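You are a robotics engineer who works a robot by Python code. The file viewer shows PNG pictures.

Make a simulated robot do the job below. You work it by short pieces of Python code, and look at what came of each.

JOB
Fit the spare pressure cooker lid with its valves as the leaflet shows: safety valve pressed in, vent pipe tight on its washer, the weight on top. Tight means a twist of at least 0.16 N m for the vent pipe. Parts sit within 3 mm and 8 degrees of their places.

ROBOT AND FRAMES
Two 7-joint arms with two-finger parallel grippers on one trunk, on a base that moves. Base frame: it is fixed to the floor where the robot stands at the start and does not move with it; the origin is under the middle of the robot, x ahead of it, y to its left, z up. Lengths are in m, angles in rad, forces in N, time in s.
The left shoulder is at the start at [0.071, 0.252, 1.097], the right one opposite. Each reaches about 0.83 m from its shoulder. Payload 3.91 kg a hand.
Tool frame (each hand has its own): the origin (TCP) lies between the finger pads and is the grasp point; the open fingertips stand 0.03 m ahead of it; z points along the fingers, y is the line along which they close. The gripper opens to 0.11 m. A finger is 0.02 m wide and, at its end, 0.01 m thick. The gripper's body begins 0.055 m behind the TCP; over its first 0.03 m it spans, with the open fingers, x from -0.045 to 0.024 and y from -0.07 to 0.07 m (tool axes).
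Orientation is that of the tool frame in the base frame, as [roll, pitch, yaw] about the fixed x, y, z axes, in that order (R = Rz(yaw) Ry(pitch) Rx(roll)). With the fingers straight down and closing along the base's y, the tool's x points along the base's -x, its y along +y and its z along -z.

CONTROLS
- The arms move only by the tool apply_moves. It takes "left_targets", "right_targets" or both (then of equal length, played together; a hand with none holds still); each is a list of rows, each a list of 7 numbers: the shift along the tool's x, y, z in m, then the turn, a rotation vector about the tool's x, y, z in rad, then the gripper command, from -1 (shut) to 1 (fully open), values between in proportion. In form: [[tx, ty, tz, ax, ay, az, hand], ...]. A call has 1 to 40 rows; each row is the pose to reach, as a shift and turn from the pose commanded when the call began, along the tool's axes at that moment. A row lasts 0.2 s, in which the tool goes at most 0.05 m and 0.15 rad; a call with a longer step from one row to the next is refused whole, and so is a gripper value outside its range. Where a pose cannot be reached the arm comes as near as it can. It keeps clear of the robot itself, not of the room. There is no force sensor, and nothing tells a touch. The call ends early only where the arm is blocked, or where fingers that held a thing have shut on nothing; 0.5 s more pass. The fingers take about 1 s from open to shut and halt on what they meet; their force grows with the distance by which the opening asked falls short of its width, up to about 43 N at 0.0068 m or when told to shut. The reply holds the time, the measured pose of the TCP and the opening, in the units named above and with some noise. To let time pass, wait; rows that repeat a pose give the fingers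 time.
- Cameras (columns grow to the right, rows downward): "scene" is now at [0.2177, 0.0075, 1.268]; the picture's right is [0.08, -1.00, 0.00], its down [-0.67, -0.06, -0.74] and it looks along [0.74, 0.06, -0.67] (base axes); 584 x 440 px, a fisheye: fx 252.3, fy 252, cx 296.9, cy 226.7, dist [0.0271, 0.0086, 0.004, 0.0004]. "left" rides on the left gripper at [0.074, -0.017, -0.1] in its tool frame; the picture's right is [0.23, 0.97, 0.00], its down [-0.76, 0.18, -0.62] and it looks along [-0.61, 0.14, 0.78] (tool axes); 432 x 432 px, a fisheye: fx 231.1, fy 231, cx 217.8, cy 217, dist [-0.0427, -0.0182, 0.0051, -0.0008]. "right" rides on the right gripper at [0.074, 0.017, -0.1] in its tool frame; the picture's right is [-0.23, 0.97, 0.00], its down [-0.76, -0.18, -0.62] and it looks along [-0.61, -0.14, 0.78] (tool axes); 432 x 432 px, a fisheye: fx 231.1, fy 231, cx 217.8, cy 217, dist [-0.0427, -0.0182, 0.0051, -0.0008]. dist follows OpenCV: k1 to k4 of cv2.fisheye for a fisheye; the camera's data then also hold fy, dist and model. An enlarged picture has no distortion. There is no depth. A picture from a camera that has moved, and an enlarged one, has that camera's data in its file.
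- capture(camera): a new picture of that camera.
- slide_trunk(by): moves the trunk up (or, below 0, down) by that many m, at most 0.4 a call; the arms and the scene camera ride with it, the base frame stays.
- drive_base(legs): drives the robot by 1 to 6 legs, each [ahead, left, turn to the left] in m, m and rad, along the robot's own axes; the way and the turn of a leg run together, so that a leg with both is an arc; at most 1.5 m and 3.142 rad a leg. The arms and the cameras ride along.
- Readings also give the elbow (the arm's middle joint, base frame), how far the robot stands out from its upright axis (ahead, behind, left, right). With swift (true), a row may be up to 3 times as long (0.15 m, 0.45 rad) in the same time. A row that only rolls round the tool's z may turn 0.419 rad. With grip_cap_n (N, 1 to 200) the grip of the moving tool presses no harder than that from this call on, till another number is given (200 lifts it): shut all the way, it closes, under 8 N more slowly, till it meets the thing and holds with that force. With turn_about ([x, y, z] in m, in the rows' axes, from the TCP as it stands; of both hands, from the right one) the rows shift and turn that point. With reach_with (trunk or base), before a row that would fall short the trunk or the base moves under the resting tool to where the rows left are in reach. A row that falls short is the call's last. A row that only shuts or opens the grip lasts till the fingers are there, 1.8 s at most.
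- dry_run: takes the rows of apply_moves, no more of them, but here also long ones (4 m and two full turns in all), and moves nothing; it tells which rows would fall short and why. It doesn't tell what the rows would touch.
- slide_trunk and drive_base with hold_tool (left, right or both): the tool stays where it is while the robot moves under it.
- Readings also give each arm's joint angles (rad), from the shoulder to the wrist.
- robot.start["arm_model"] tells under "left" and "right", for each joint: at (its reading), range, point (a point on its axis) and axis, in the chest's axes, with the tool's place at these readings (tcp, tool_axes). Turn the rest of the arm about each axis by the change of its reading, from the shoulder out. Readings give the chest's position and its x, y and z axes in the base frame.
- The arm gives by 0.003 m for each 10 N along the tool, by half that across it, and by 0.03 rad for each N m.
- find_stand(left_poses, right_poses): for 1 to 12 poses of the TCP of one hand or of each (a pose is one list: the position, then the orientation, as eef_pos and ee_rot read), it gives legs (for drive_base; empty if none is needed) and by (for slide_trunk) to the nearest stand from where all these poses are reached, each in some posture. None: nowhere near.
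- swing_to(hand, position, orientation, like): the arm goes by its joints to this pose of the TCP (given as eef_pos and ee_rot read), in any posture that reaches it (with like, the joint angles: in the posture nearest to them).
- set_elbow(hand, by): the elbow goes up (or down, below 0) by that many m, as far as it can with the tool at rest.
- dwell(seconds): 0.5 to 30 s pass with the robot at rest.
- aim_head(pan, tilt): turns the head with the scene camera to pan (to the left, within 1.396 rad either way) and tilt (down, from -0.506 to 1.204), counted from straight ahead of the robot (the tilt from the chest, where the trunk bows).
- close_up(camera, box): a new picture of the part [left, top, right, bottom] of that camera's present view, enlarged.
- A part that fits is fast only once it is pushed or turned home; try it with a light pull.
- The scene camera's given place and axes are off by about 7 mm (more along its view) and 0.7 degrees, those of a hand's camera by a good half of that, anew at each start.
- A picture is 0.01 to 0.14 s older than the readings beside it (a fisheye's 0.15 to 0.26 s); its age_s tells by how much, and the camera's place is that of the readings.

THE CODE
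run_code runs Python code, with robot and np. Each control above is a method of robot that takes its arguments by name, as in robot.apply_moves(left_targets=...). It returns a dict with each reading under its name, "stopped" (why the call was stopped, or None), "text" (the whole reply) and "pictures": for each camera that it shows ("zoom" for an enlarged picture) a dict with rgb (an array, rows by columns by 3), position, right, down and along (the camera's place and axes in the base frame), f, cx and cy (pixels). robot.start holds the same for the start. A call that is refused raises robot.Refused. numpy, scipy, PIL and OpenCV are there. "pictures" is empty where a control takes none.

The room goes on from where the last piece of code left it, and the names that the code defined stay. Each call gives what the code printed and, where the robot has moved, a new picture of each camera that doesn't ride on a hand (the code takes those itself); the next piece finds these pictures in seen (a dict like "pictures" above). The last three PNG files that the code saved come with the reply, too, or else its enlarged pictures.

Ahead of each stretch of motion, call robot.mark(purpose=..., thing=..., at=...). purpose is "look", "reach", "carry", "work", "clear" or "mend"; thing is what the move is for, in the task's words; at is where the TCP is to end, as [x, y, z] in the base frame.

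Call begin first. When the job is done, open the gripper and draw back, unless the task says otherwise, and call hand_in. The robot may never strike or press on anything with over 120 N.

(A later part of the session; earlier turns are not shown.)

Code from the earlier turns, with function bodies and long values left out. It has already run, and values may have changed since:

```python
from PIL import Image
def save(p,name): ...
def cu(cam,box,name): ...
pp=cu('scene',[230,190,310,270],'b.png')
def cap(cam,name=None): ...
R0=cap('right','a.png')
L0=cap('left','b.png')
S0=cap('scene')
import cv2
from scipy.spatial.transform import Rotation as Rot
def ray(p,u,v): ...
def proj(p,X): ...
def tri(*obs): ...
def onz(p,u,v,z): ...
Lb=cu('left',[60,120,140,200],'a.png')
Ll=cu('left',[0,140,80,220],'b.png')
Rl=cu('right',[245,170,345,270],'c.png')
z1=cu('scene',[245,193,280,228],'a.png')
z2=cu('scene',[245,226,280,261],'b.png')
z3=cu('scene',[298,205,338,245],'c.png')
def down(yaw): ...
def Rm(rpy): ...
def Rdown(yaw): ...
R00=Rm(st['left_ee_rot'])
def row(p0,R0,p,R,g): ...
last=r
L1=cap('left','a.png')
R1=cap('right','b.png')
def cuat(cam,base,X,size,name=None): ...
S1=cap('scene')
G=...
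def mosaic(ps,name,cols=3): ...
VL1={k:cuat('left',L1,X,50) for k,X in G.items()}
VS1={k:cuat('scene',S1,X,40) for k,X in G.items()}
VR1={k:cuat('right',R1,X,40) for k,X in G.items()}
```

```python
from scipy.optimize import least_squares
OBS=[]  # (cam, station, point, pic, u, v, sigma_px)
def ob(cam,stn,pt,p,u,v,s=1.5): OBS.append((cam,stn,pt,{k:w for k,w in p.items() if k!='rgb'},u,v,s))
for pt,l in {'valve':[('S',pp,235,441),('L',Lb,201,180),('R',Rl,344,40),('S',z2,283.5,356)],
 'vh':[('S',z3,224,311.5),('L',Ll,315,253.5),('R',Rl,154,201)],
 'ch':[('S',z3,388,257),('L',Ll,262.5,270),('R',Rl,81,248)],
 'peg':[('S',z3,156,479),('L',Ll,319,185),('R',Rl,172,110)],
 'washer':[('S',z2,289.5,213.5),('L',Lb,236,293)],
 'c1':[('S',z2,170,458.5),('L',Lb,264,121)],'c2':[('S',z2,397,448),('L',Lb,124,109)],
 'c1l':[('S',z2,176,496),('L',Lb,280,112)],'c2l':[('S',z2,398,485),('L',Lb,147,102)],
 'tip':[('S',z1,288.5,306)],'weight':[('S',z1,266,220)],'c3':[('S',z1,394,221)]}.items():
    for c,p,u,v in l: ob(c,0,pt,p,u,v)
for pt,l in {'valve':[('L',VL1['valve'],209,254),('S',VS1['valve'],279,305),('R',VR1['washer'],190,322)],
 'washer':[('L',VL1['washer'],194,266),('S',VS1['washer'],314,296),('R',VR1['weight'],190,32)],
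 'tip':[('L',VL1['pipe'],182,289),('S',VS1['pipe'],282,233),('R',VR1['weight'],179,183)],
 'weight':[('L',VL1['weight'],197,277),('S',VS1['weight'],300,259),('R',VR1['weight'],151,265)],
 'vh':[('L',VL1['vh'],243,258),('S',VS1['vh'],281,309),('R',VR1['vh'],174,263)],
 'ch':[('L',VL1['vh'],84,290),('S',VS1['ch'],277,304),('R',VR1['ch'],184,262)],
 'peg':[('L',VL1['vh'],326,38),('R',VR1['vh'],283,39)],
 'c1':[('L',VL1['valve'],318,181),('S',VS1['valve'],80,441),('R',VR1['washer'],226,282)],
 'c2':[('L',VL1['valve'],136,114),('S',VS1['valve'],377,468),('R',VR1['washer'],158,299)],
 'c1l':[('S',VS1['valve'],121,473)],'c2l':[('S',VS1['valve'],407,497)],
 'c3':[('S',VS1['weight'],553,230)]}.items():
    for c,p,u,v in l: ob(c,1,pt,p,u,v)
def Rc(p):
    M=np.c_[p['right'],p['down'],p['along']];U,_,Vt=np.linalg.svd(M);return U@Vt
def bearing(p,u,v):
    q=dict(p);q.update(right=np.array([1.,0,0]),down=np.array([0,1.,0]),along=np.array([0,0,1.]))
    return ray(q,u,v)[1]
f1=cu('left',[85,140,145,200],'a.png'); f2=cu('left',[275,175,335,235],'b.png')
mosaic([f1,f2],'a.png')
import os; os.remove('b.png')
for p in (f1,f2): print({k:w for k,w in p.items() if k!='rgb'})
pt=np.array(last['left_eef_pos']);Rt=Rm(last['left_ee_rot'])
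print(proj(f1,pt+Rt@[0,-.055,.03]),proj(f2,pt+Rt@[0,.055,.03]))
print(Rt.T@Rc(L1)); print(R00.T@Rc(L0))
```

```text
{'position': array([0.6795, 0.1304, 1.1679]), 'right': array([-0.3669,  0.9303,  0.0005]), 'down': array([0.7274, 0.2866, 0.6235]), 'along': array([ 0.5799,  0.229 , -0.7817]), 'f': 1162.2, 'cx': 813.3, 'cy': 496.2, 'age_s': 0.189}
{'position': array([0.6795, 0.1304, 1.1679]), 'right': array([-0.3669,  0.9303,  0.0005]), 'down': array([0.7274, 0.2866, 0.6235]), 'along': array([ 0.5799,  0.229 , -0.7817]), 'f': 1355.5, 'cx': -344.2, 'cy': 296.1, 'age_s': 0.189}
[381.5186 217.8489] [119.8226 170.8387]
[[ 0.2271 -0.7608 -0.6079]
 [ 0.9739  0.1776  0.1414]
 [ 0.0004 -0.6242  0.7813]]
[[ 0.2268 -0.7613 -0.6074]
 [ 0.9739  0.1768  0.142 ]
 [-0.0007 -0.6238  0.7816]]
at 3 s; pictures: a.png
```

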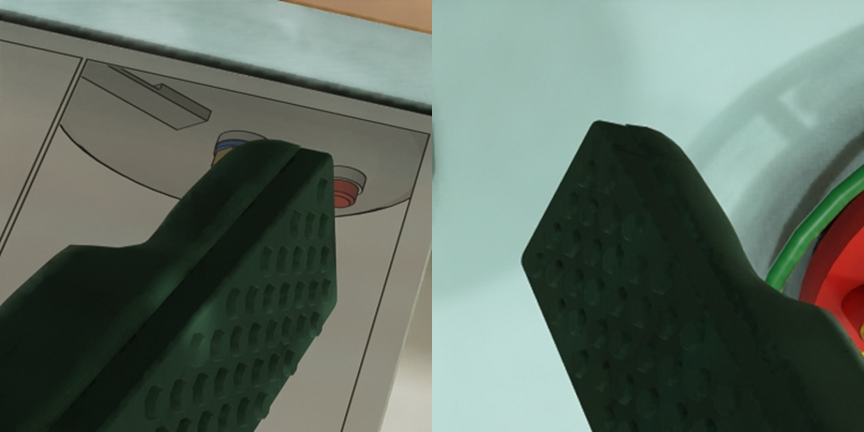

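```python
def orth(M):
    U,_,Vt=np.linalg.svd(M);return U@Vt
MR=orth(np.array([[0.227,-0.761,-0.6076],[0.9739,0.1773,0.1417],[0,-0.624,0.7815]])); MP=np.array([0.074,-0.0172,-0.1])
STN={}  # (cam,stn)->(pos,R) nominal camera pose
def stn_left(n,pic,rd):
    pt=np.array(rd['left_eef_pos']);Rt=Rm(rd['left_ee_rot'])
    STN[('L',n)]=((pic['position']+pt+Rt@MP)/2,orth(Rc(pic)+Rt@MR))
stn_left(0,L0,robot.start);stn_left(1,L1,last)
for c,n,p in [('S',0,S0),('S',1,S1),('R',0,R0),('R',1,R1)]: STN[(c,n)]=(p['position'],Rc(p))
FING=[(bearing(f1,333,152),1,-1,.1101),(bearing(f1,337,300),-1,-1,.1101),(bearing(f2,163,120),1,1,.1101),(bearing(f2,88,261),-1,1,.1101)]
def bundle(verbose=True,ssig=(0.0007,0.001)):
    global PT,CAL,DST,FP
    names=sorted({o[2] for o in OBS if len({(q[0],q[1]) for q in OBS if q[2]==o[2]})>1})
    obs=[o for o in OBS if o[2] in names]
    bs=[bearing(o[3],o[4],o[5]) for o in obs]
    keys=sorted({(o[0],o[1]) for o in obs})
    X0=[tri(*[(o[3],o[4],o[5]) for o in obs if o[2]==n])[0] for n in names]
    x0=np.r_[np.zeros(18+6*len(keys)+3),np.ravel(X0)]
    def unpack(x):
        cal={c:x[6*i:6*i+6] for i,c in enumerate('LRS')}
        ds={k:x[18+6*i:24+6*i] for i,k in enumerate(keys)}
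        j=18+6*len(keys)
        return cal,ds,x[j:j+3],dict(zip(names,x[j+3:].reshape(-1,3)))
    def res(x,rep=False):
        cal,ds,fp,pts=unpack(x);out=[];poses={}
        for k in keys:
            p,R=STN[k];c=cal[k[0]];d=ds[k]
            poses[k]=(p+d[:3]+R@c[:3],Rot.from_rotvec(d[3:]).as_matrix()@R@Rot.from_rotvec(c[3:]).as_matrix())
        for o,b in zip(obs,bs):
            p,R=poses[(o[0],o[1])];c=R.T@(pts[o[2]]-p)
            e=(c[:2]/c[2]-b[:2]/b[2])*o[3]['f'];out+=list(e/o[6])
            if rep and np.abs(e).max()>2*o[6]: print('  res',o[:3],e)
        c=cal['L'];p=MP+MR@c[:3];R=MR@Rot.from_rotvec(c[3:]).as_matrix()
        for b,sx,sy,op in FING:
            q=R.T@(np.array([sx*(0.01+fp[0]),sy*(op/2+fp[1]),0.03+fp[2]])-p)
            e=(q[:2]/q[2]-b[:2]/b[2])*1250;out+=list(e/2.5)
            if rep: print('  fing',e)
        out+=list(fp/[0.001,0.0005,0.0005])
        for c,s in (('L',0.6),('R',0.6),('S',1)):
            out+=list(cal[c][:3]/(s*np.array([0.005,0.005,0.007])))+list(cal[c][3:]/(s*0.009))
        for k in keys: out+=list(ds[k][:3]/ssig[0])+list(ds[k][3:]/ssig[1])
        return np.array(out)
    s=least_squares(res,x0,x_scale=0.001)
    CAL,DST,FP,PT=unpack(s.x)
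    sd=unpack(np.sqrt(np.diag(np.linalg.inv(s.jac.T@s.jac))))
    if verbose:
        res(s.x,True);print('chi2',2*s.cost,'dof',len(s.fun)-len(x0))
        for c in CAL: print(c,CAL[c],sd[0][c])
        print('fp',FP,sd[2])
        for k in keys: print(k,DST[k])
        for n in names: print(n,PT[n],sd[3][n])
bundle()
```

```text
res ('R', 1, 'weight') [1.469  5.0861]
  res ('R', 1, 'c2') [3.3482 0.7706]
  fing [ 0.2278 -0.1682]
  fing [0.1963 0.9195]
  fing [0.0789 0.11  ]
  fing [-0.1243 -0.971 ]
chi2 56.39172900574984 dof 82
L [ 0.0019 -0.0001  0.0058  0.0018 -0.0014  0.0009] [0.0006 0.0007 0.0013 0.0041 0.0034 0.002 ]
R [ 0.0003 -0.002  -0.0018  0.0008  0.0063 -0.0011] [0.0018 0.0018 0.0022 0.0035 0.0034 0.0029]
S [-0.0043 -0.0029  0.0071  0.0023  0.0088 -0.0077] [0.0021 0.0024 0.0021 0.004  0.0035 0.003 ]
fp [-0.0004  0.0003 -0.0001] [0.0002 0.0005 0.0005]
('L', 0) [-0.0002 -0.0001  0.     -0.0001  0.0002  0.    ]
('L', 1) [ 0.0003 -0.     -0.      0.0001 -0.0002 -0.0002]
('R', 0) [ 0.0001  0.0004  0.      0.0004 -0.0001  0.0002]
('R', 1) [-0.0001 -0.0004 -0.     -0.0003  0.     -0.0001]
('S', 0) [-0.0002 -0.0004 -0.0001 -0.0005  0.0002 -0.0006]
('S', 1) [ 0.0002  0.0005  0.0001  0.0004 -0.0002  0.0005]
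c1 [0.5868 0.1493 0.8135] [0.0012 0.001  0.0016]
c1l [0.5869 0.1494 0.7972] [0.0013 0.001  0.0017]
c2 [0.5958 0.0899 0.8131] [0.0013 0.0011 0.0016]
c2l [0.5961 0.0906 0.7973] [0.0013 0.0011 0.0017]
c3 [0.8216 0.1245 0.8154] [0.0016 0.0013 0.0021]
ch [ 0.7261 -0.0369  0.8371] [0.0013 0.0012 0.0017]
peg [0.6394 0.0275 0.8253] [0.0013 0.0011 0.0016]
tip [0.7296 0.1408 0.8506] [0.0012 0.001  0.0017]
valve [0.616  0.1232 0.8237] [0.0012 0.001  0.0016]
vh [0.6987 0.0115 0.8354] [0.0012 0.0011 0.0016]
washer [0.6702 0.1317 0.8252] [0.0012 0.001  0.0016]
weight [0.7734 0.1563 0.8486] [0.0013 0.001  0.0018]
at 3 s; pictures: none, as the robot has not moved
```

```python
from scipy.spatial.transform import Slerp
from scipy.interpolate import PchipInterpolator
pc_,Rc_=STN[('L',1)]
cmdR=Rc_@MR.T; cmdP=pc_+DST[('L',1)][:3]-cmdR@MP; cmdG=1.0
cmdYaw=Rot.from_matrix(cmdR@Rdown(0).T).as_rotvec()[2]
print(cmdP,Rot.from_matrix(cmdR@Rdown(0).T).as_rotvec())
cmdR=Rdown(cmdYaw)
def g_of(w): return float(np.clip(w/0.11*2-1,-1,1))
LOG=[]
def report(r):
    p=np.array(r['left_eef_pos']);e=Rot.from_matrix(Rm(r['left_ee_rot'])@cmdR.T).as_rotvec()
    print('t',r['time'],'cmd',cmdP,'yaw %.3f'%cmdYaw,'err mm',np.round((p-cmdP)*1000,1),'rot mrad',np.round(e*1000,1),'open',r['left_opening'],'J',r['left_joint angles'],'chest',r['chest position'][2],'stop',r['stopped'])
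def send(poses,**kw):
    # poses: list of (p,yaw,g)
    global cmdP,cmdR,cmdG,cmdYaw,last
    rows=[[float(v) for v in row(cmdP,cmdR,p,Rdown(y),g)] for p,y,g in poses]
    r=robot.apply_moves(left_targets=rows,**kw)
    cmdP=np.array(poses[-1][0],float);cmdYaw=poses[-1][1];cmdR=Rdown(cmdYaw);cmdG=poses[-1][2];last=r
    LOG.append((cmdP.copy(),cmdYaw,{k:v for k,v in r.items() if k not in('pictures','text')}))
    report(r)
    if r['stopped']: print(r['text'])
    return r
def path(ctrl,yaw=None,g=None,step=0.03,n=None):
    # Bezier through control points, eased
    C=np.array([cmdP]+[np.array(c,float) for c in ctrl])
    yaw=cmdYaw if yaw is None else yaw; g=cmdG if g is None else g
    def bez(t):
        Q=C.copy()
        while len(Q)>1: Q=Q[:-1]*(1-t)+Q[1:]*t
        return Q[0]
    B=np.array([bez(t) for t in np.linspace(0,1,201)]);s=np.r_[0,np.cumsum(np.linalg.norm(np.diff(B,axis=0),axis=1))]+np.arange(201)*1e-12
    if n is None: n=max(2,int(np.ceil(max(s[-1]/step,abs(yaw-cmdYaw)/0.14)*1.35)))
    out=[]
    for i in range(1,n+1):
        t=i/n;e=0.7*(3*t*t-2*t**3)+0.3*t
        out.append((np.array([np.interp(e*s[-1],s,B[:,k]) for k in range(3)]),cmdYaw+(yaw-cmdYaw)*e,cmdG+(g-cmdG)*min(1,t*1.2)))
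    return out
T=PT['valve']+[0,0,0.03+0.018]
robot.mark(purpose='reach',thing='safety valve',at=[float(v) for v in PT['valve']+[0,0,0.022]])
r=send(path([T+[0,0,0.07],T],g=g_of(0.04),step=0.04))
print(r['pictures'].keys())
L2=cap('left','a.png'); stn_left(2,L2,last)
print(L2['position']-Rc(L2)@MR.T@MP-cmdP)
```

```text
[0.7497 0.1583 1.0665] [0.0004 0.0008 0.1466]
t 5.4 cmd [0.616  0.1232 0.8717] yaw 0.147 err mm [-0.6 -0.8 -2.4] rot mrad [ 2.1  3.3 -0. ] open 0.04 J [-0.244, 2.169, 0.468, 2.26, 1.674, -1.018, 1.018] chest 1.1067 stop None
dict_keys([])
[-0.0002  0.     -0.0009]
at 5 s; pictures: scene, a.png
```

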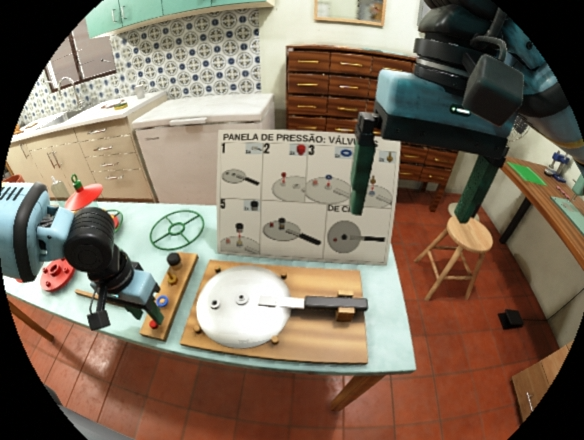

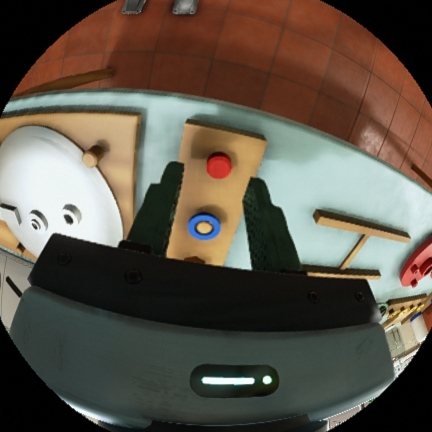

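```python
def corr(p,cam,n):
    P_,R_=STN[(cam,n)];c=CAL[cam];d=DST.get((cam,n),np.zeros(6))
    R=Rot.from_rotvec(d[3:]).as_matrix()@R_@Rot.from_rotvec(c[3:]).as_matrix()
    q=dict(p);q.update(position=P_+d[:3]+R_@c[:3],right=R[:,0],down=R[:,1],along=R[:,2]);return q
def zoom(cam,box): return robot.close_up(camera=cam,box=[int(b) for b in box])['pictures']['zoom']
def topview(q,X,half=0.02,N=400):
    # rectified view of the plane z=X[2]; right=-y, down=-x
    s=2*half/N
    src=np.float32([proj(q,np.array(X)+[-(v-(N-1)/2)*s,-(u-(N-1)/2)*s,0]) for u,v in [(0,0),(N,0),(N,N),(0,N)]])
    H=cv2.getPerspectiveTransform(src,np.float32([(0,0),(N,0),(N,N),(0,N)]))
    return cv2.warpPerspective(np.asarray(q['rgb']).astype('uint8'),H,(N,N),flags=cv2.INTER_CUBIC)
def rings(im,radii,half=0.02,c=(0,0)):
    im=im.copy();N=im.shape[0];s=2*half/N
    cx=(N-1)/2-c[1]/s;cy=(N-1)/2-c[0]/s
    for r in radii:
        for a in np.arange(0,360,10):
            cv2.circle(im,(int(round(cx+r/s*np.cos(np.radians(a)))),int(round(cy+r/s*np.sin(np.radians(a))))),1,(0,255,0),-1)
    cv2.drawMarker(im,(int(round(cx)),int(round(cy))),(0,255,0),cv2.MARKER_CROSS,10);return im
from scipy.ndimage import map_coordinates,gaussian_filter
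def fitcirc(q,X,r0,dr=0.0006,rng=0.003,half=0.02,N=400):
    im=topview(q,X,half,N);s=2*half/N;F=np.sqrt(im.astype(float))
    gx=gaussian_filter(F,(1.5,1.5,0),order=(0,1,0));gy=gaussian_filter(F,(1.5,1.5,0),order=(1,0,0))
    A=(gx*gx).sum(2);B=(gx*gy).sum(2);C=(gy*gy).sum(2)
    a=np.linspace(0,2*np.pi,90,endpoint=False);ca,sa=np.cos(a),np.sin(a)
    def score(P):
        u=P[:,0,None]+P[:,2,None]*ca;v=P[:,1,None]+P[:,2,None]*sa
        m=lambda I:map_coordinates(I,[v,u],order=1)
        return (np.maximum(m(A)*ca*ca+2*m(B)*ca*sa+m(C)*sa*sa,0)**0.25).mean(1)
    c=(N-1)/2;g=np.arange(-rng/s,rng/s+.1,1.5)
    P=np.array(np.meshgrid(c+g,c+g,r0/s+np.arange(-dr/s,dr/s+.1,1.5))).reshape(3,-1).T
    b=P[np.argmax(score(P))];g=np.arange(-1.5,1.6,.25)
    P=b+np.array(np.meshgrid(g,g,g)).reshape(3,-1).T;b=P[np.argmax(score(P))]
    d=np.array([-(b[1]-c)*s,-(b[0]-c)*s,0]);return np.array(X)+d,b[2]*s,rings(im,[b[2]*s],half,d)
q=corr(L2,'L',2)
VL2={k:cuat('left',q,PT[k],s) for k,s in (('valve',50),('washer',60),('vh',40),('ch',40),('peg',40))}
VL2['wide']=zoom('left',[160,105,280,225])
mosaic(VL2.values(),'a.png')
sv=cuat('scene',corr(S1,'S',1),PT['valve']+[0,0,0.015],40)
rv=cuat('right',corr(R1,'R',1),PT['valve']+[0,0,0.015],24)
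mosaic([sv,rv],'b.png')
RAD={'valve':0.0072,'washer':0.014,'vh':0.011,'ch':0.0072,'peg':0.0065,'weight':0.0125,'tip':0.0024}
ims=[]
for k in ('valve','washer','vh','ch'):
    for c,n,V in (('L',2,VL2),('L',1,VL1),('S',1,VS1)):
        X,r_,im=fitcirc(corr(V[k],c,n),PT[k],RAD[k]);print(k,c,n,(X-PT[k])*1000,round(r_*1000,2));ims.append(im)
mosaic(ims,'c.png')
```

```text
valve L 2 [-2.2  2.1  0. ] 7.35
valve L 1 [-0.45  -0.075  0.   ] 7.02
valve S 1 [0.35 1.55 0.  ] 7.18
washer L 2 [-3.15  1.6   0.  ] 14.02
washer L 1 [ 0.    -0.125  0.   ] 13.55
washer S 1 [0.175 0.525 0.   ] 13.52
vh L 2 [-2.75  0.15  0.  ] 10.48
vh L 1 [ 0.05 -0.25  0.  ] 11.02
vh S 1 [ 0.   -0.05  0.  ] 11.0
ch L 2 [-3.15   3.125  0.   ] 7.2
ch L 1 [-0.3    2.225  0.   ] 6.48
ch S 1 [-2.35 -1.4   0.  ] 6.55
at 5 s; pictures: a.png, b.png, c.png
```

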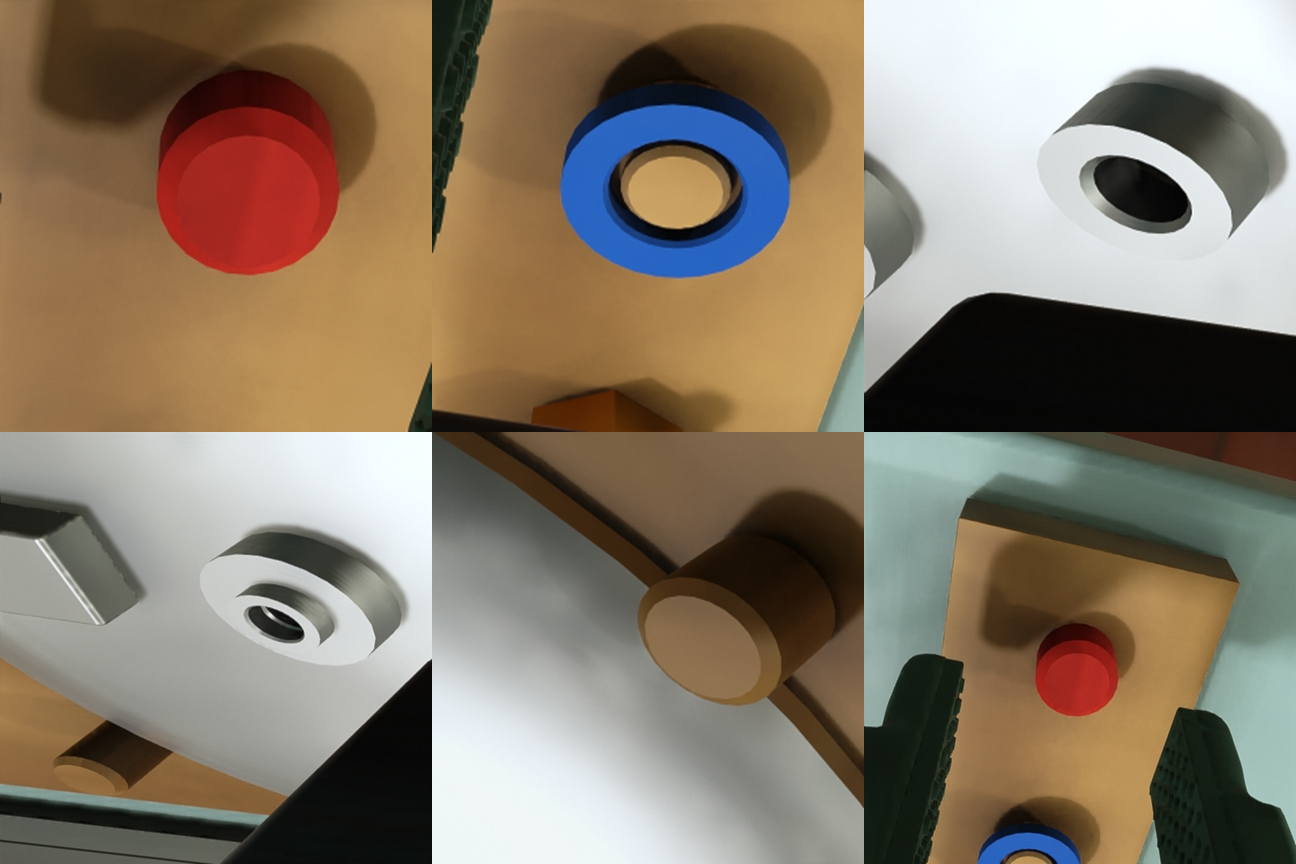

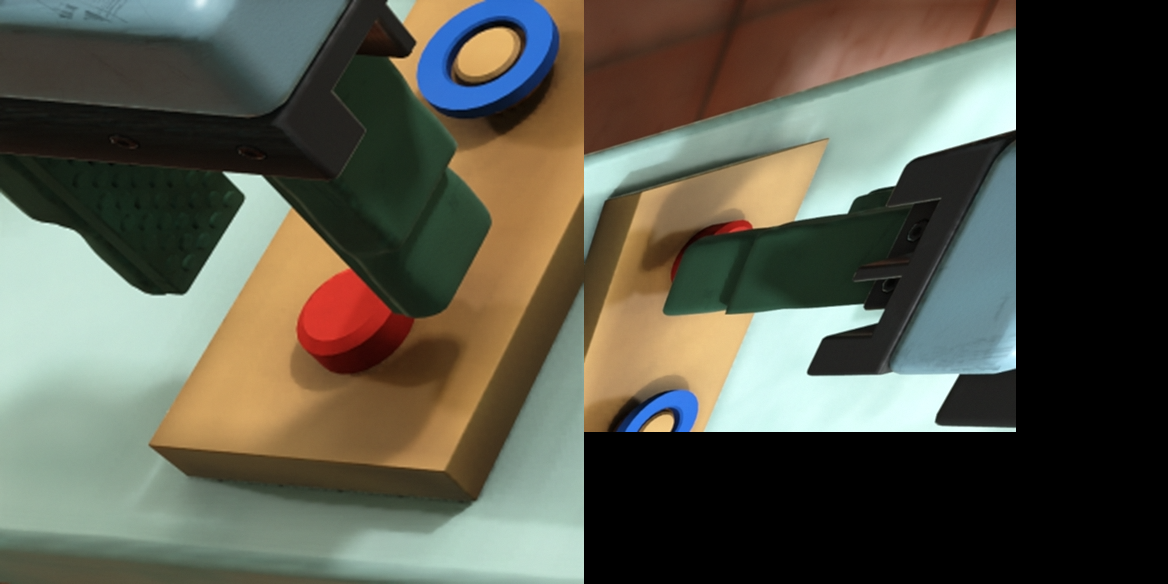

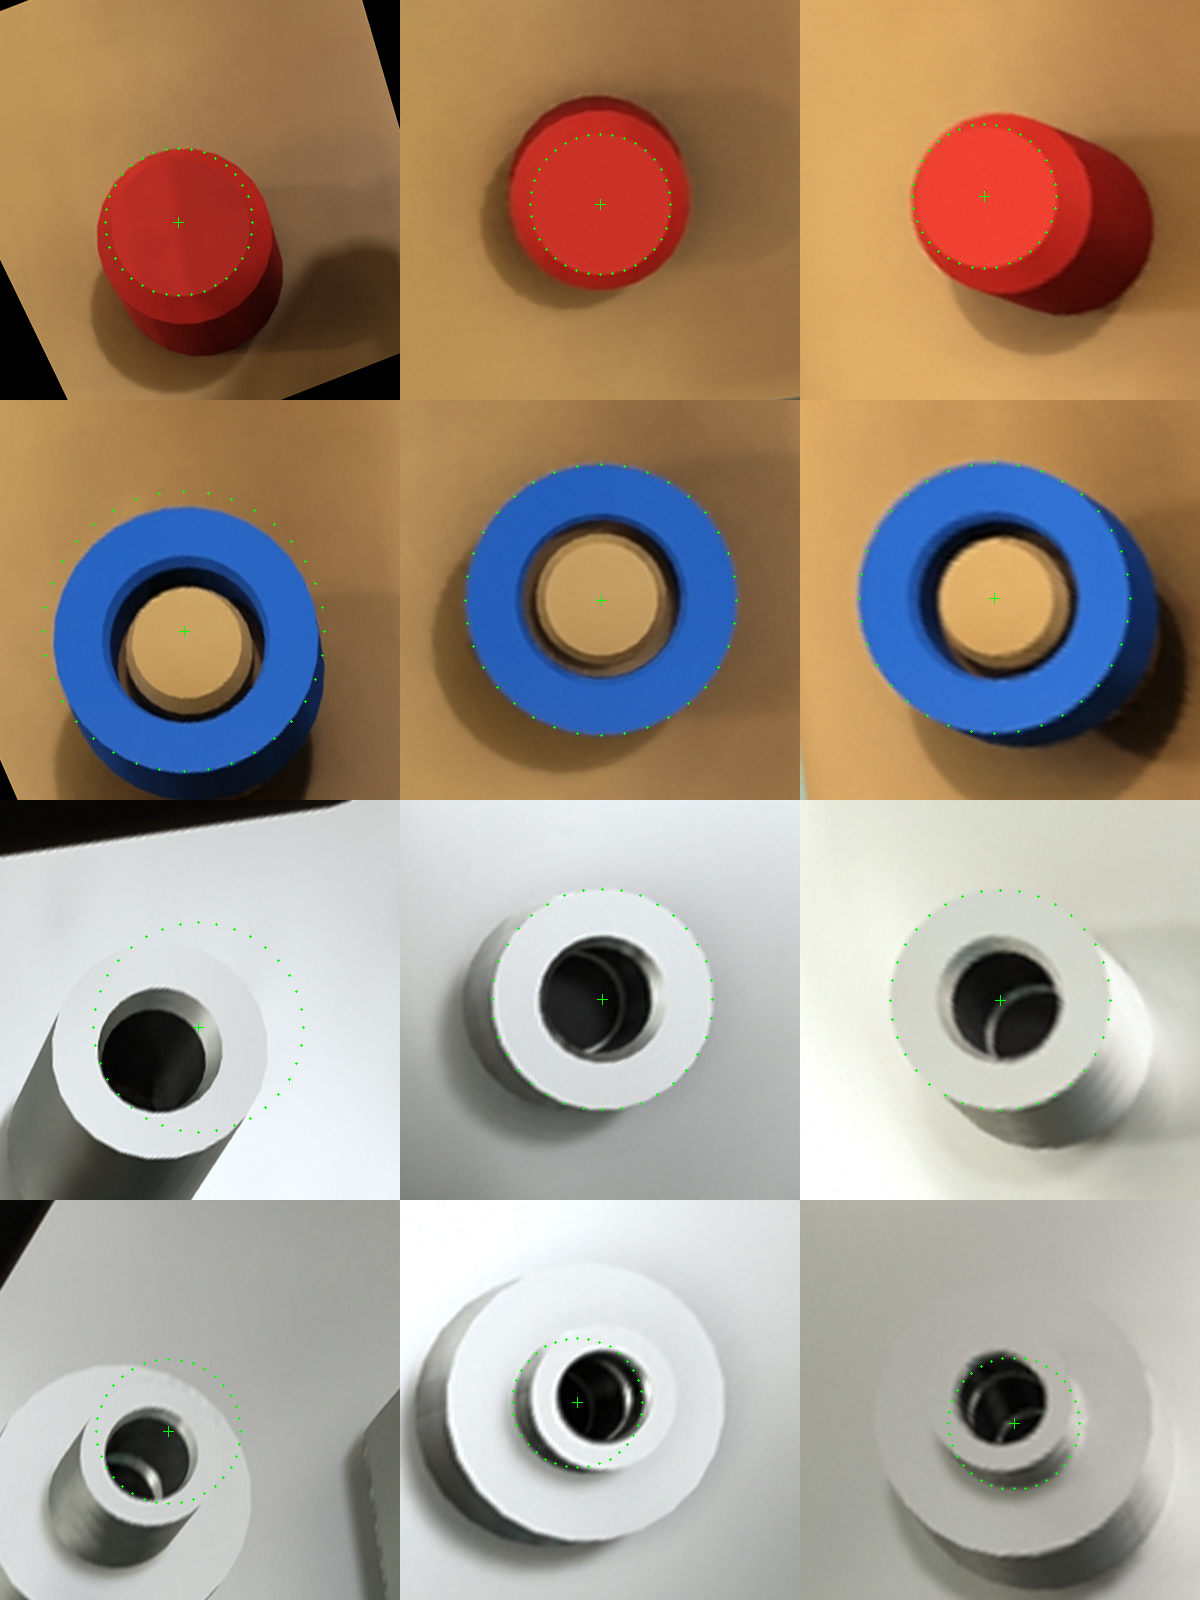

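```python
def setob(c,n,k,p,X,s=1.0):
    global OBS
    OBS[:]=[o for o in OBS if o[:3]!=(c,n,k)]
    u,v=proj(corr(p,c,n),X);ob(c,n,k,p,u,v,s)
def tv(X,u,v,s=1e-4): return np.array(X)+[-(v-199.5)*s,-(u-199.5)*s,0]
for k,c,n,V,u,v in [('valve','L',2,VL2,182,227),('valve','L',1,VL1,200,204),('valve','S',1,VS1,187,198),
  ('washer','L',2,VL2,186.5,239.5),('washer','L',1,VL1,200.7,199.5),('washer','S',1,VS1,194.3,197.8),
  ('vh','L',2,VL2,160.3,251),('vh','L',1,VL1,202,199),('vh','S',1,VS1,200,199.5),
  ('ch','L',2,VL2,151,255),('ch','L',1,VL1,204.5,196.5),('ch','S',1,VS1,200,197)]:
    setob(c,n,k,V[k],tv(PT[k],u,v))
W=VL2['wide']
ob('L',2,'peg',VL2['peg'],702-432,646-432,2)
ob('L',2,'c2',W,958-864,517-432);ob('L',2,'c1',W,1240-864,583-432);ob('L',2,'c2l',W,967-864,498-432);ob('L',2,'c1l',W,1227-864,559-432)
FING+=[(bearing(W,963-864,661-432),1,-1,.04),(bearing(W,1179-864,707-432),1,1,.04),(bearing(W,1149-864,790-432),-1,1,.04)]
bundle()
def toolpose(n):
    P_,R_=STN[('L',n)];d=DST.get(('L',n),np.zeros(6));R=Rot.from_rotvec(d[3:]).as_matrix()@R_@MR.T
    return P_+d[:3]-R@MP,R
tp,tR=toolpose(2);print(tp-cmdP,'valve in tool',tR.T@(PT['valve']-tp))
qs=corr(sv,'S',1);print([proj(qs,tp+tR@[sx*0.0096,0.0203,0.03]) for sx in (1,-1)])
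```

```text
res ('R', 1, 'weight') [1.1774 5.021 ]
  res ('R', 1, 'c2') [3.3086 0.9622]
  fing [-0.5887  0.3704]
  fing [-0.588   3.1251]
  fing [ 0.2786 -0.2274]
  fing [-0.5743 -0.1515]
  fing [1.7746 0.7154]
  fing [-0.4356 -0.7203]
  fing [ 0.5325 -3.3771]
chi2 82.00793796791682 dof 106
L [ 0.0015 -0.0001  0.0044  0.0015  0.0012  0.0025] [0.0004 0.0005 0.0009 0.0028 0.0026 0.0017]
R [-0.0006 -0.0021 -0.0025  0.0034  0.0074 -0.0006] [0.0016 0.0018 0.002  0.0033 0.0032 0.0028]
S [-0.0046 -0.0022  0.006   0.0011  0.0083 -0.0065] [0.0018 0.0021 0.0016 0.0036 0.0031 0.0024]
fp [-0.0002  0.0008 -0.0001] [0.0001 0.0002 0.0005]
('L', 0) [-0.0008  0.0002 -0.0003  0.0003  0.0008 -0.0001]
('L', 1) [-0.      0.0005 -0.0008  0.0006  0.0001 -0.0001]
('L', 2) [ 0.0008 -0.0008  0.0012 -0.0005 -0.0008 -0.0002]
('R', 0) [-0.      0.0007  0.0001  0.0007  0.      0.0003]
('R', 1) [-0.     -0.0007 -0.0001 -0.0005 -0.     -0.0002]
('S', 0) [-0.0002 -0.0002  0.0001 -0.0003  0.0003 -0.0005]
('S', 1) [ 0.0002  0.0004 -0.0001  0.0003 -0.0003  0.0005]
c1 [0.5852 0.1502 0.813 ] [0.0007 0.0006 0.0012]
c1l [0.5854 0.1502 0.7966] [0.0008 0.0007 0.0013]
c2 [0.5944 0.0907 0.8124] [0.0007 0.0006 0.0012]
c2l [0.5946 0.0912 0.7966] [0.0008 0.0007 0.0012]
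c3 [0.8207 0.1252 0.8143] [0.0013 0.001  0.0017]
ch [ 0.7252 -0.0366  0.8358] [0.0008 0.0008 0.0012]
peg [0.6379 0.0279 0.8247] [0.0008 0.0007 0.0012]
tip [0.7286 0.1417 0.8497] [0.0008 0.0007 0.0013]
valve [0.6143 0.1242 0.8241] [0.0007 0.0006 0.0011]
vh [0.6975 0.0121 0.8342] [0.0008 0.0007 0.0012]
washer [0.6689 0.1326 0.8247] [0.0007 0.0006 0.0011]
weight [0.7725 0.1573 0.8476] [0.0009 0.0007 0.0014]
[ 0.0006 -0.0013 -0.0004] valve in tool [0.0018 0.0024 0.0472]
[array([198.2535, 295.9995]), array([258.3979, 200.1128])]
at 5 s; pictures: none, as the robot has not moved
```

```python
print({k:w for k,w in sv.items() if k!='rgb'});print({k:w for k,w in rv.items() if k!='rgb'})
print([proj(qs,PT[k]) for k in ('c1','c2','c1l','c2l','washer')])
big=cv2.resize(np.asarray(sv['rgb']).astype('uint8')[150:350,100:300],None,fx=4,fy=4,interpolation=cv2.INTER_CUBIC)
g1=zoom('left',[160,150,205,195]);g2=zoom('left',[228,168,273,213])
def br(im,g=0.55): return (255*(np.asarray(im)/255.)**g).astype('uint8')
Image.fromarray(br(big)).save('a.png');mosaic([br(g1['rgb']),br(g2['rgb']),br(f1['rgb']),br(f2['rgb'])],'b.png',2)
```

```text
{'position': array([ 0.4872, -0.2045,  1.268 ]), 'right': array([ 0.2277, -0.9737,  0.    ]), 'down': array([-0.6557, -0.1533, -0.7393]), 'along': array([ 0.7199,  0.1683, -0.6734]), 'f': 2178.6, 'cx': 1801.2, 'cy': -671.8, 'age_s': 0.237}
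{'position': array([ 0.6284, -0.2651,  1.2448]), 'right': array([0.0871, 0.9962, 0.0014]), 'down': array([ 0.7784, -0.069 ,  0.6241]), 'along': array([ 0.6218, -0.0532, -0.7814]), 'f': 804.0, 'cx': -880.5, 'cy': 1037.0, 'age_s': 0.237}
[array([154.5817, 441.7372]), array([451.836, 468.785]), array([195.344 , 473.0602]), array([482.3285, 497.547 ]), array([491.1609,  49.6261])]
at 5 s; pictures: a.png, b.png
```

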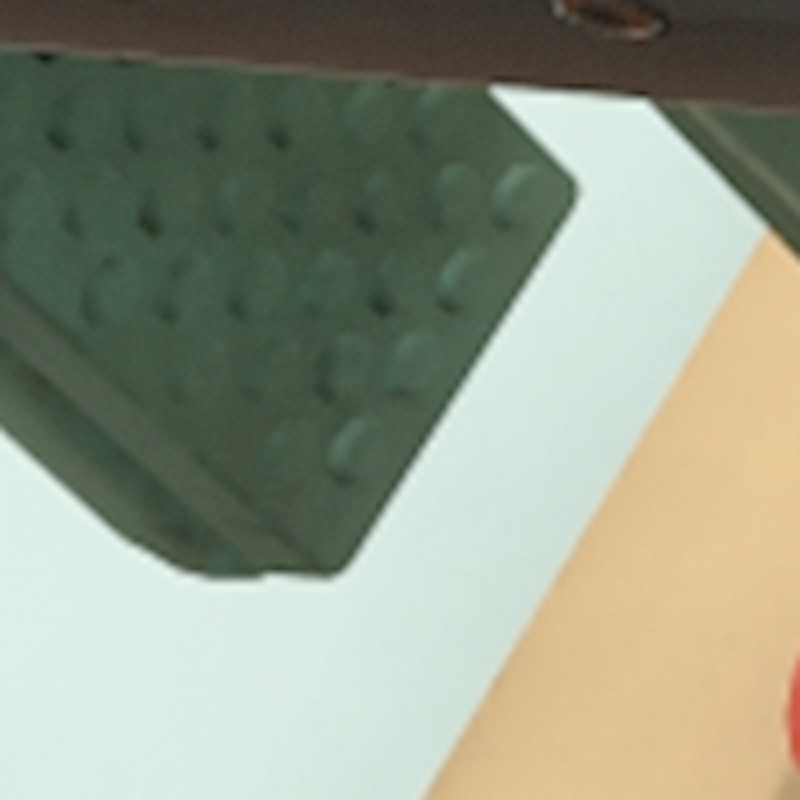

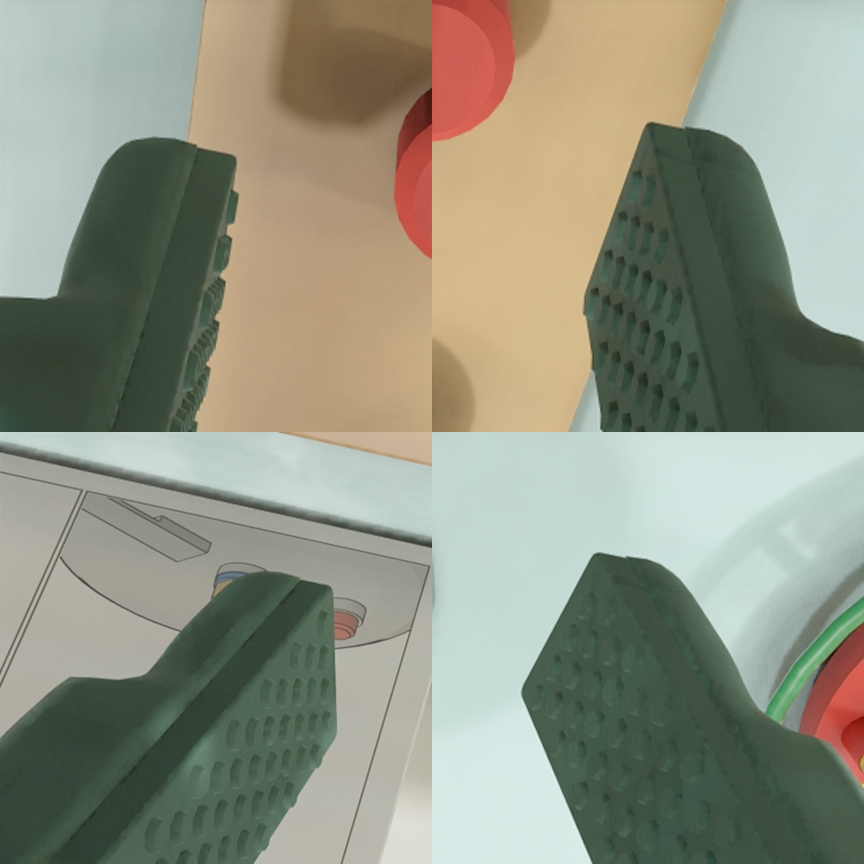

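```python
XT=[]  # (cam,stn,leftstn,pic,u,v,sx,sy,opening)
STN[('S',2)]=(sv['position'],Rc(sv))
for k,u,v in (('c1',149,445),('c2',446,472),('c1l',190,477),('c2l',476,501),('washer',486,54.5)): ob('S',2,k,sv,u,v)
XT+=[('S',2,2,sv,184.5,294.5,1,1,.04),('S',2,2,sv,245.5,197,-1,1,.04)]
FING[4:]=[(bearing(g1,237,154),1,-1,.04),(bearing(g2,648-432,121),1,1,.04),(bearing(g2,582-432,304),-1,1,.04)]
def bundle(verbose=True,ssig=(0.0008,0.0012)):
    global PT,CAL,DST,FP
    names=sorted({o[2] for o in OBS if len({(q[0],q[1]) for q in OBS if q[2]==o[2]})>1})
    obs=[o for o in OBS if o[2] in names]
    bs=[bearing(o[3],o[4],o[5]) for o in obs]
    xb=[bearing(*o[3:6]) for o in XT]
    keys=sorted({(o[0],o[1]) for o in obs})
    X0=[PT[n] if n in PT else tri(*[(o[3],o[4],o[5]) for o in obs if o[2]==n])[0] for n in names]
    x0=np.r_[np.zeros(18+6*len(keys)+3),np.ravel(X0)]
    def unpack(x):
        cal={c:x[6*i:6*i+6] for i,c in enumerate('LRS')}
        ds={k:x[18+6*i:24+6*i] for i,k in enumerate(keys)}
        j=18+6*len(keys)
        return cal,ds,x[j:j+3],dict(zip(names,x[j+3:].reshape(-1,3)))
    def res(x,rep=False):
        cal,ds,fp,pts=unpack(x);out=[];poses={};tool={}
        Rcal={c:Rot.from_rotvec(cal[c][3:]).as_matrix() for c in cal}
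        Rd=Rot.from_rotvec([ds[k][3:] for k in keys]).as_matrix()
        for k,D in zip(keys,Rd):
            p,R=STN[k];c=cal[k[0]];d=ds[k];R=D@R
            poses[k]=(p+d[:3]+R@c[:3],R@Rcal[k[0]])
            if k[0]=='L': tool[k[1]]=(p+d[:3]-R@MR.T@MP,R@MR.T)
        for o,b in zip(obs,bs):
            p,R=poses[(o[0],o[1])];c=R.T@(pts[o[2]]-p)
            e=(c[:2]/c[2]-b[:2]/b[2])*o[3]['f'];out+=list(e/o[6])
            if rep and np.abs(e).max()>2.5*o[6]: print('  res',o[:3],e)
        fpt=lambda sx,sy,op:np.array([sx*(0.01+fp[0]),sy*(op/2+fp[1]),0.03+fp[2]])
        for o,b in zip(XT,xb):
            p,R=poses[o[:2]];tp,tR=tool[o[2]];c=R.T@(tp+tR@fpt(*o[6:])-p)
            e=(c[:2]/c[2]-b[:2]/b[2])*o[3]['f'];out+=list(e/1.5)
            if rep: print('  xt',e)
        c=cal['L'];p=MP+MR@c[:3];R=MR@Rcal['L']
        for b,sx,sy,op in FING:
            q=R.T@(fpt(sx,sy,op)-p)
            e=(q[:2]/q[2]-b[:2]/b[2])*1250;out+=list(e/2.5)
            if rep and np.abs(e).max()>3: print('  fing',e)
        out+=list(fp/[0.001,0.001,0.0005])
        for c,s in (('L',0.6),('R',0.6),('S',1)):
            out+=list(cal[c][:3]/(s*np.array([0.005,0.005,0.007])))+list(cal[c][3:]/(s*0.009))
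        for k in keys: out+=list(ds[k][:3]/ssig[0])+list(ds[k][3:]/ssig[1])
        return np.array(out)
    s=least_squares(res,x0,x_scale=0.001,max_nfev=8)
    CAL,DST,FP,PT=unpack(s.x)
    sd=unpack(np.sqrt(np.diag(np.linalg.inv(s.jac.T@s.jac))))
    if verbose:
        res(s.x,True);print('chi2',2*s.cost,'dof',len(s.fun)-len(x0))
        for c in CAL: print(c,CAL[c],sd[0][c])
        print('fp',FP,sd[2])
        for k in keys:
            if k[0]=='L':print(k,DST[k])
        for n in names: print(n,PT[n],sd[3][n])
bundle()
tp,tR=toolpose(2);print(tp-cmdP,'valve in tool',tR.T@(PT['valve']-tp),'world',PT['valve']-tp)
```

```text
res ('R', 1, 'weight') [1.6604 4.9487]
  xt [0.7133 2.5141]
  xt [1.7398 2.4588]
  fing [-1.0179  3.6242]
chi2 96.02231153641627 dof 120
L [0.0015 0.     0.005  0.0035 0.0012 0.0017] [0.0005 0.0005 0.0008 0.0029 0.0028 0.0017]
R [-0.0011 -0.0023 -0.0023  0.0025  0.0077 -0.0012] [0.0017 0.0018 0.002  0.0034 0.0032 0.0028]
S [-0.0035 -0.0002  0.006   0.0049  0.0072 -0.0071] [0.0018 0.002  0.0016 0.0035 0.0031 0.0025]
fp [-0.0002  0.0008 -0.0001] [0.0001 0.0002 0.0005]
('L', 0) [-0.0008  0.0003 -0.0002  0.0004  0.0008 -0.0001]
('L', 1) [ 0.0002  0.0006 -0.001   0.0006 -0.0002 -0.0003]
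('L', 2) [ 0.0007 -0.001   0.0013 -0.0006 -0.0005 -0.0003]
c1 [0.5853 0.1499 0.812 ] [0.0007 0.0007 0.001 ]
c1l [0.5855 0.15   0.7955] [0.0008 0.0007 0.0011]
c2 [0.5944 0.0903 0.8115] [0.0007 0.0007 0.001 ]
c2l [0.5946 0.0909 0.7958] [0.0008 0.0007 0.0011]
c3 [0.8208 0.1252 0.8143] [0.0013 0.001  0.0017]
ch [ 0.7255 -0.0369  0.8353] [0.0008 0.0008 0.0012]
peg [0.6381 0.0275 0.8241] [0.0008 0.0007 0.0011]
tip [0.7287 0.1416 0.8492] [0.0007 0.0007 0.0012]
valve [0.6144 0.124  0.8234] [0.0007 0.0007 0.001 ]
vh [0.6977 0.0118 0.8337] [0.0008 0.0008 0.0011]
washer [0.6689 0.1324 0.824 ] [0.0007 0.0007 0.001 ]
weight [0.7725 0.1571 0.8474] [0.0008 0.0008 0.0013]
[ 0.0004 -0.0015 -0.0003] valve in tool [0.0015 0.0024 0.0481] world [-0.002   0.0023 -0.048 ]
at 5 s; pictures: none, as the robot has not moved
```

```python
T=cmdP+(PT['valve']-tp)+[0,0,0.022]
robot.mark(purpose='reach',thing='safety valve',at=T.tolist())
ps=path([T],n=3)
r=send(ps+[(T,cmdYaw,-1)])
def look(n):
    p=cap('left');stn_left(n,p,last);print('cam-derived err mm',np.round((p['position']-Rc(p)@MR.T@MP-cmdP)*1000,1));return p
L3=look(3)
GB=[178,145,253,220]
h3=zoom('left',GB)
sv3=cuat('scene',corr(S1,'S',1),PT['valve']+[0,0,0.005],40)
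mosaic([h3,sv3],'a.png')
```

```text
t 7.1 cmd [0.614  0.1255 0.8456] yaw 0.147 err mm [-0.5 -0.3  0.7] rot mrad [ 0.6  0.1 -0. ] open 0.0166 J [-0.323, 2.162, 0.468, 2.251, 1.599, -0.976, 1.047] chest 1.1068 stop None
cam-derived err mm [ 1.  -1.6  1.1]
at 7 s; pictures: scene, a.png
```

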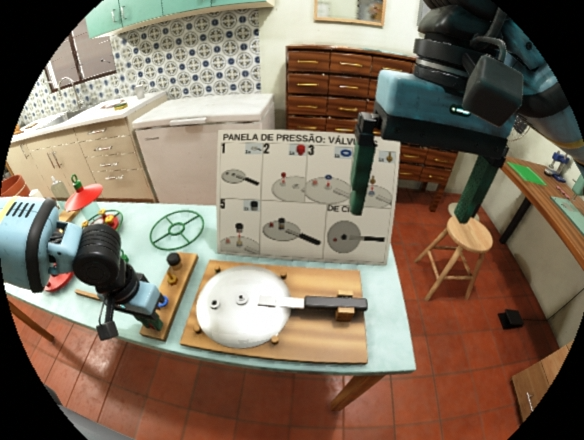

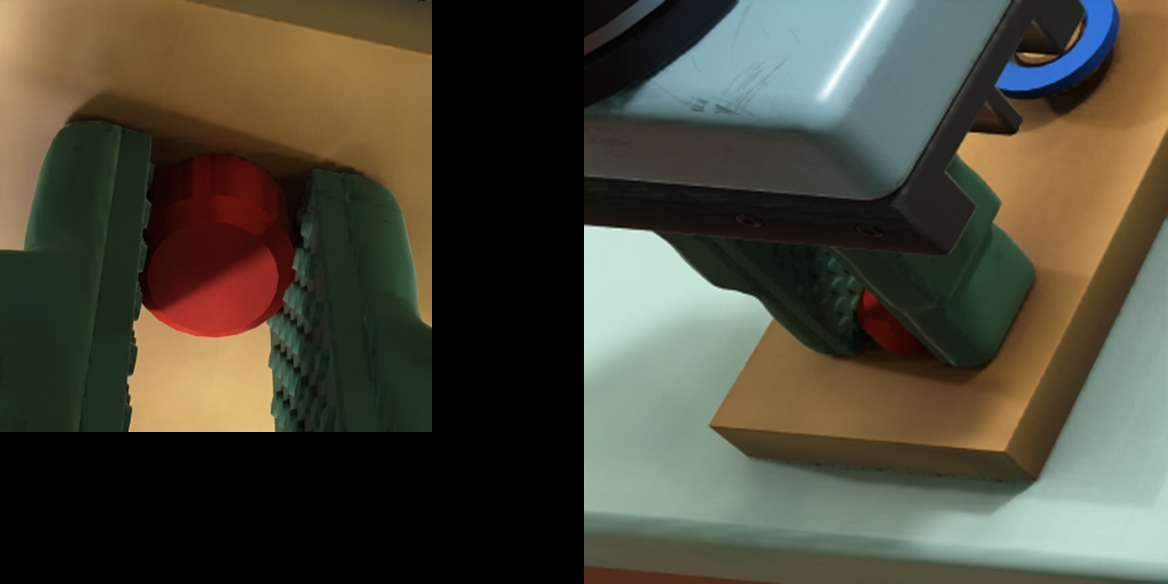

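```python
def intool(p):
    # picture with its pose in a hand frame: X=-tool x, Y=tool y, Z=-tool z
    c=CAL['L'];D=Rdown(0);R=D@MR@Rot.from_rotvec(c[3:]).as_matrix()
    q=dict(p);q.update(position=D@(MP+MR@c[:3]),right=R[:,0],down=R[:,1],along=R[:,2]);return q
q=corr(L3,'L',3)
VL3={k:cuat('left',q,PT[k],s) for k,s in (('c1',40),('c2',40),('peg',40),('vh',40))}
T=PT['vh']+[0,0.001,0.062]
robot.mark(purpose='carry',thing='safety valve',at=(PT['vh']+[0,0,0.034]).tolist())
A=cmdP.copy()
r=send(path([A+[0,0,0.05],A+[0,0,0.075],T+[0,0,0.02],T],step=0.028))
L4=look(4)
h4=zoom('left',[178,130,258,210])
q=corr(L4,'L',4)
VL4={k:cuat('left',q,PT[k],s) for k,s in (('valve',40),('washer',40),('ch',40),('peg',40),('tip',40),('weight',50))}
sv4=cuat('scene',corr(S1,'S',1),PT['vh']+[0,0,0.015],40)
rv4=cuat('right',corr(R1,'R',1),PT['vh']+[0,0,0.015],26)
mosaic([h4,sv4,rv4],'a.png');mosaic(VL4.values(),'b.png')
X3,r3,i3=fitcirc(intool(h3),[0,0,-0.022],0.007,0.0003);X4,r4,i4=fitcirc(intool(h4),[0,0,-0.022],0.007,0.0003)
X5,r5,i5=fitcirc(corr(h4,'L',4),PT['vh'],0.011,0.0003)
print(X3,r3,X4,r4,X5-PT['vh'],r5)
mosaic([i3,i4,i5],'c.png')
```

```text
t 9.3 cmd [0.6977 0.0128 0.8957] yaw 0.147 err mm [-0.4 -0.4 -1.4] rot mrad [ 2.6  0.4 -0. ] open 0.0166 J [-0.567, 2.468, 0.939, 2.026, 1.787, -1.14, 1.187] chest 1.1062 stop None
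cam-derived err mm [-0.8 -0.1 -0.4]
[ 0.0021  0.0002 -0.022 ] 0.00745 [ 0.002  0.    -0.022] 0.00745 [ 0.0003 -0.0017  0.    ] 0.010974999999999999
at 9 s; pictures: scene, a.png, b.png, c.png
```

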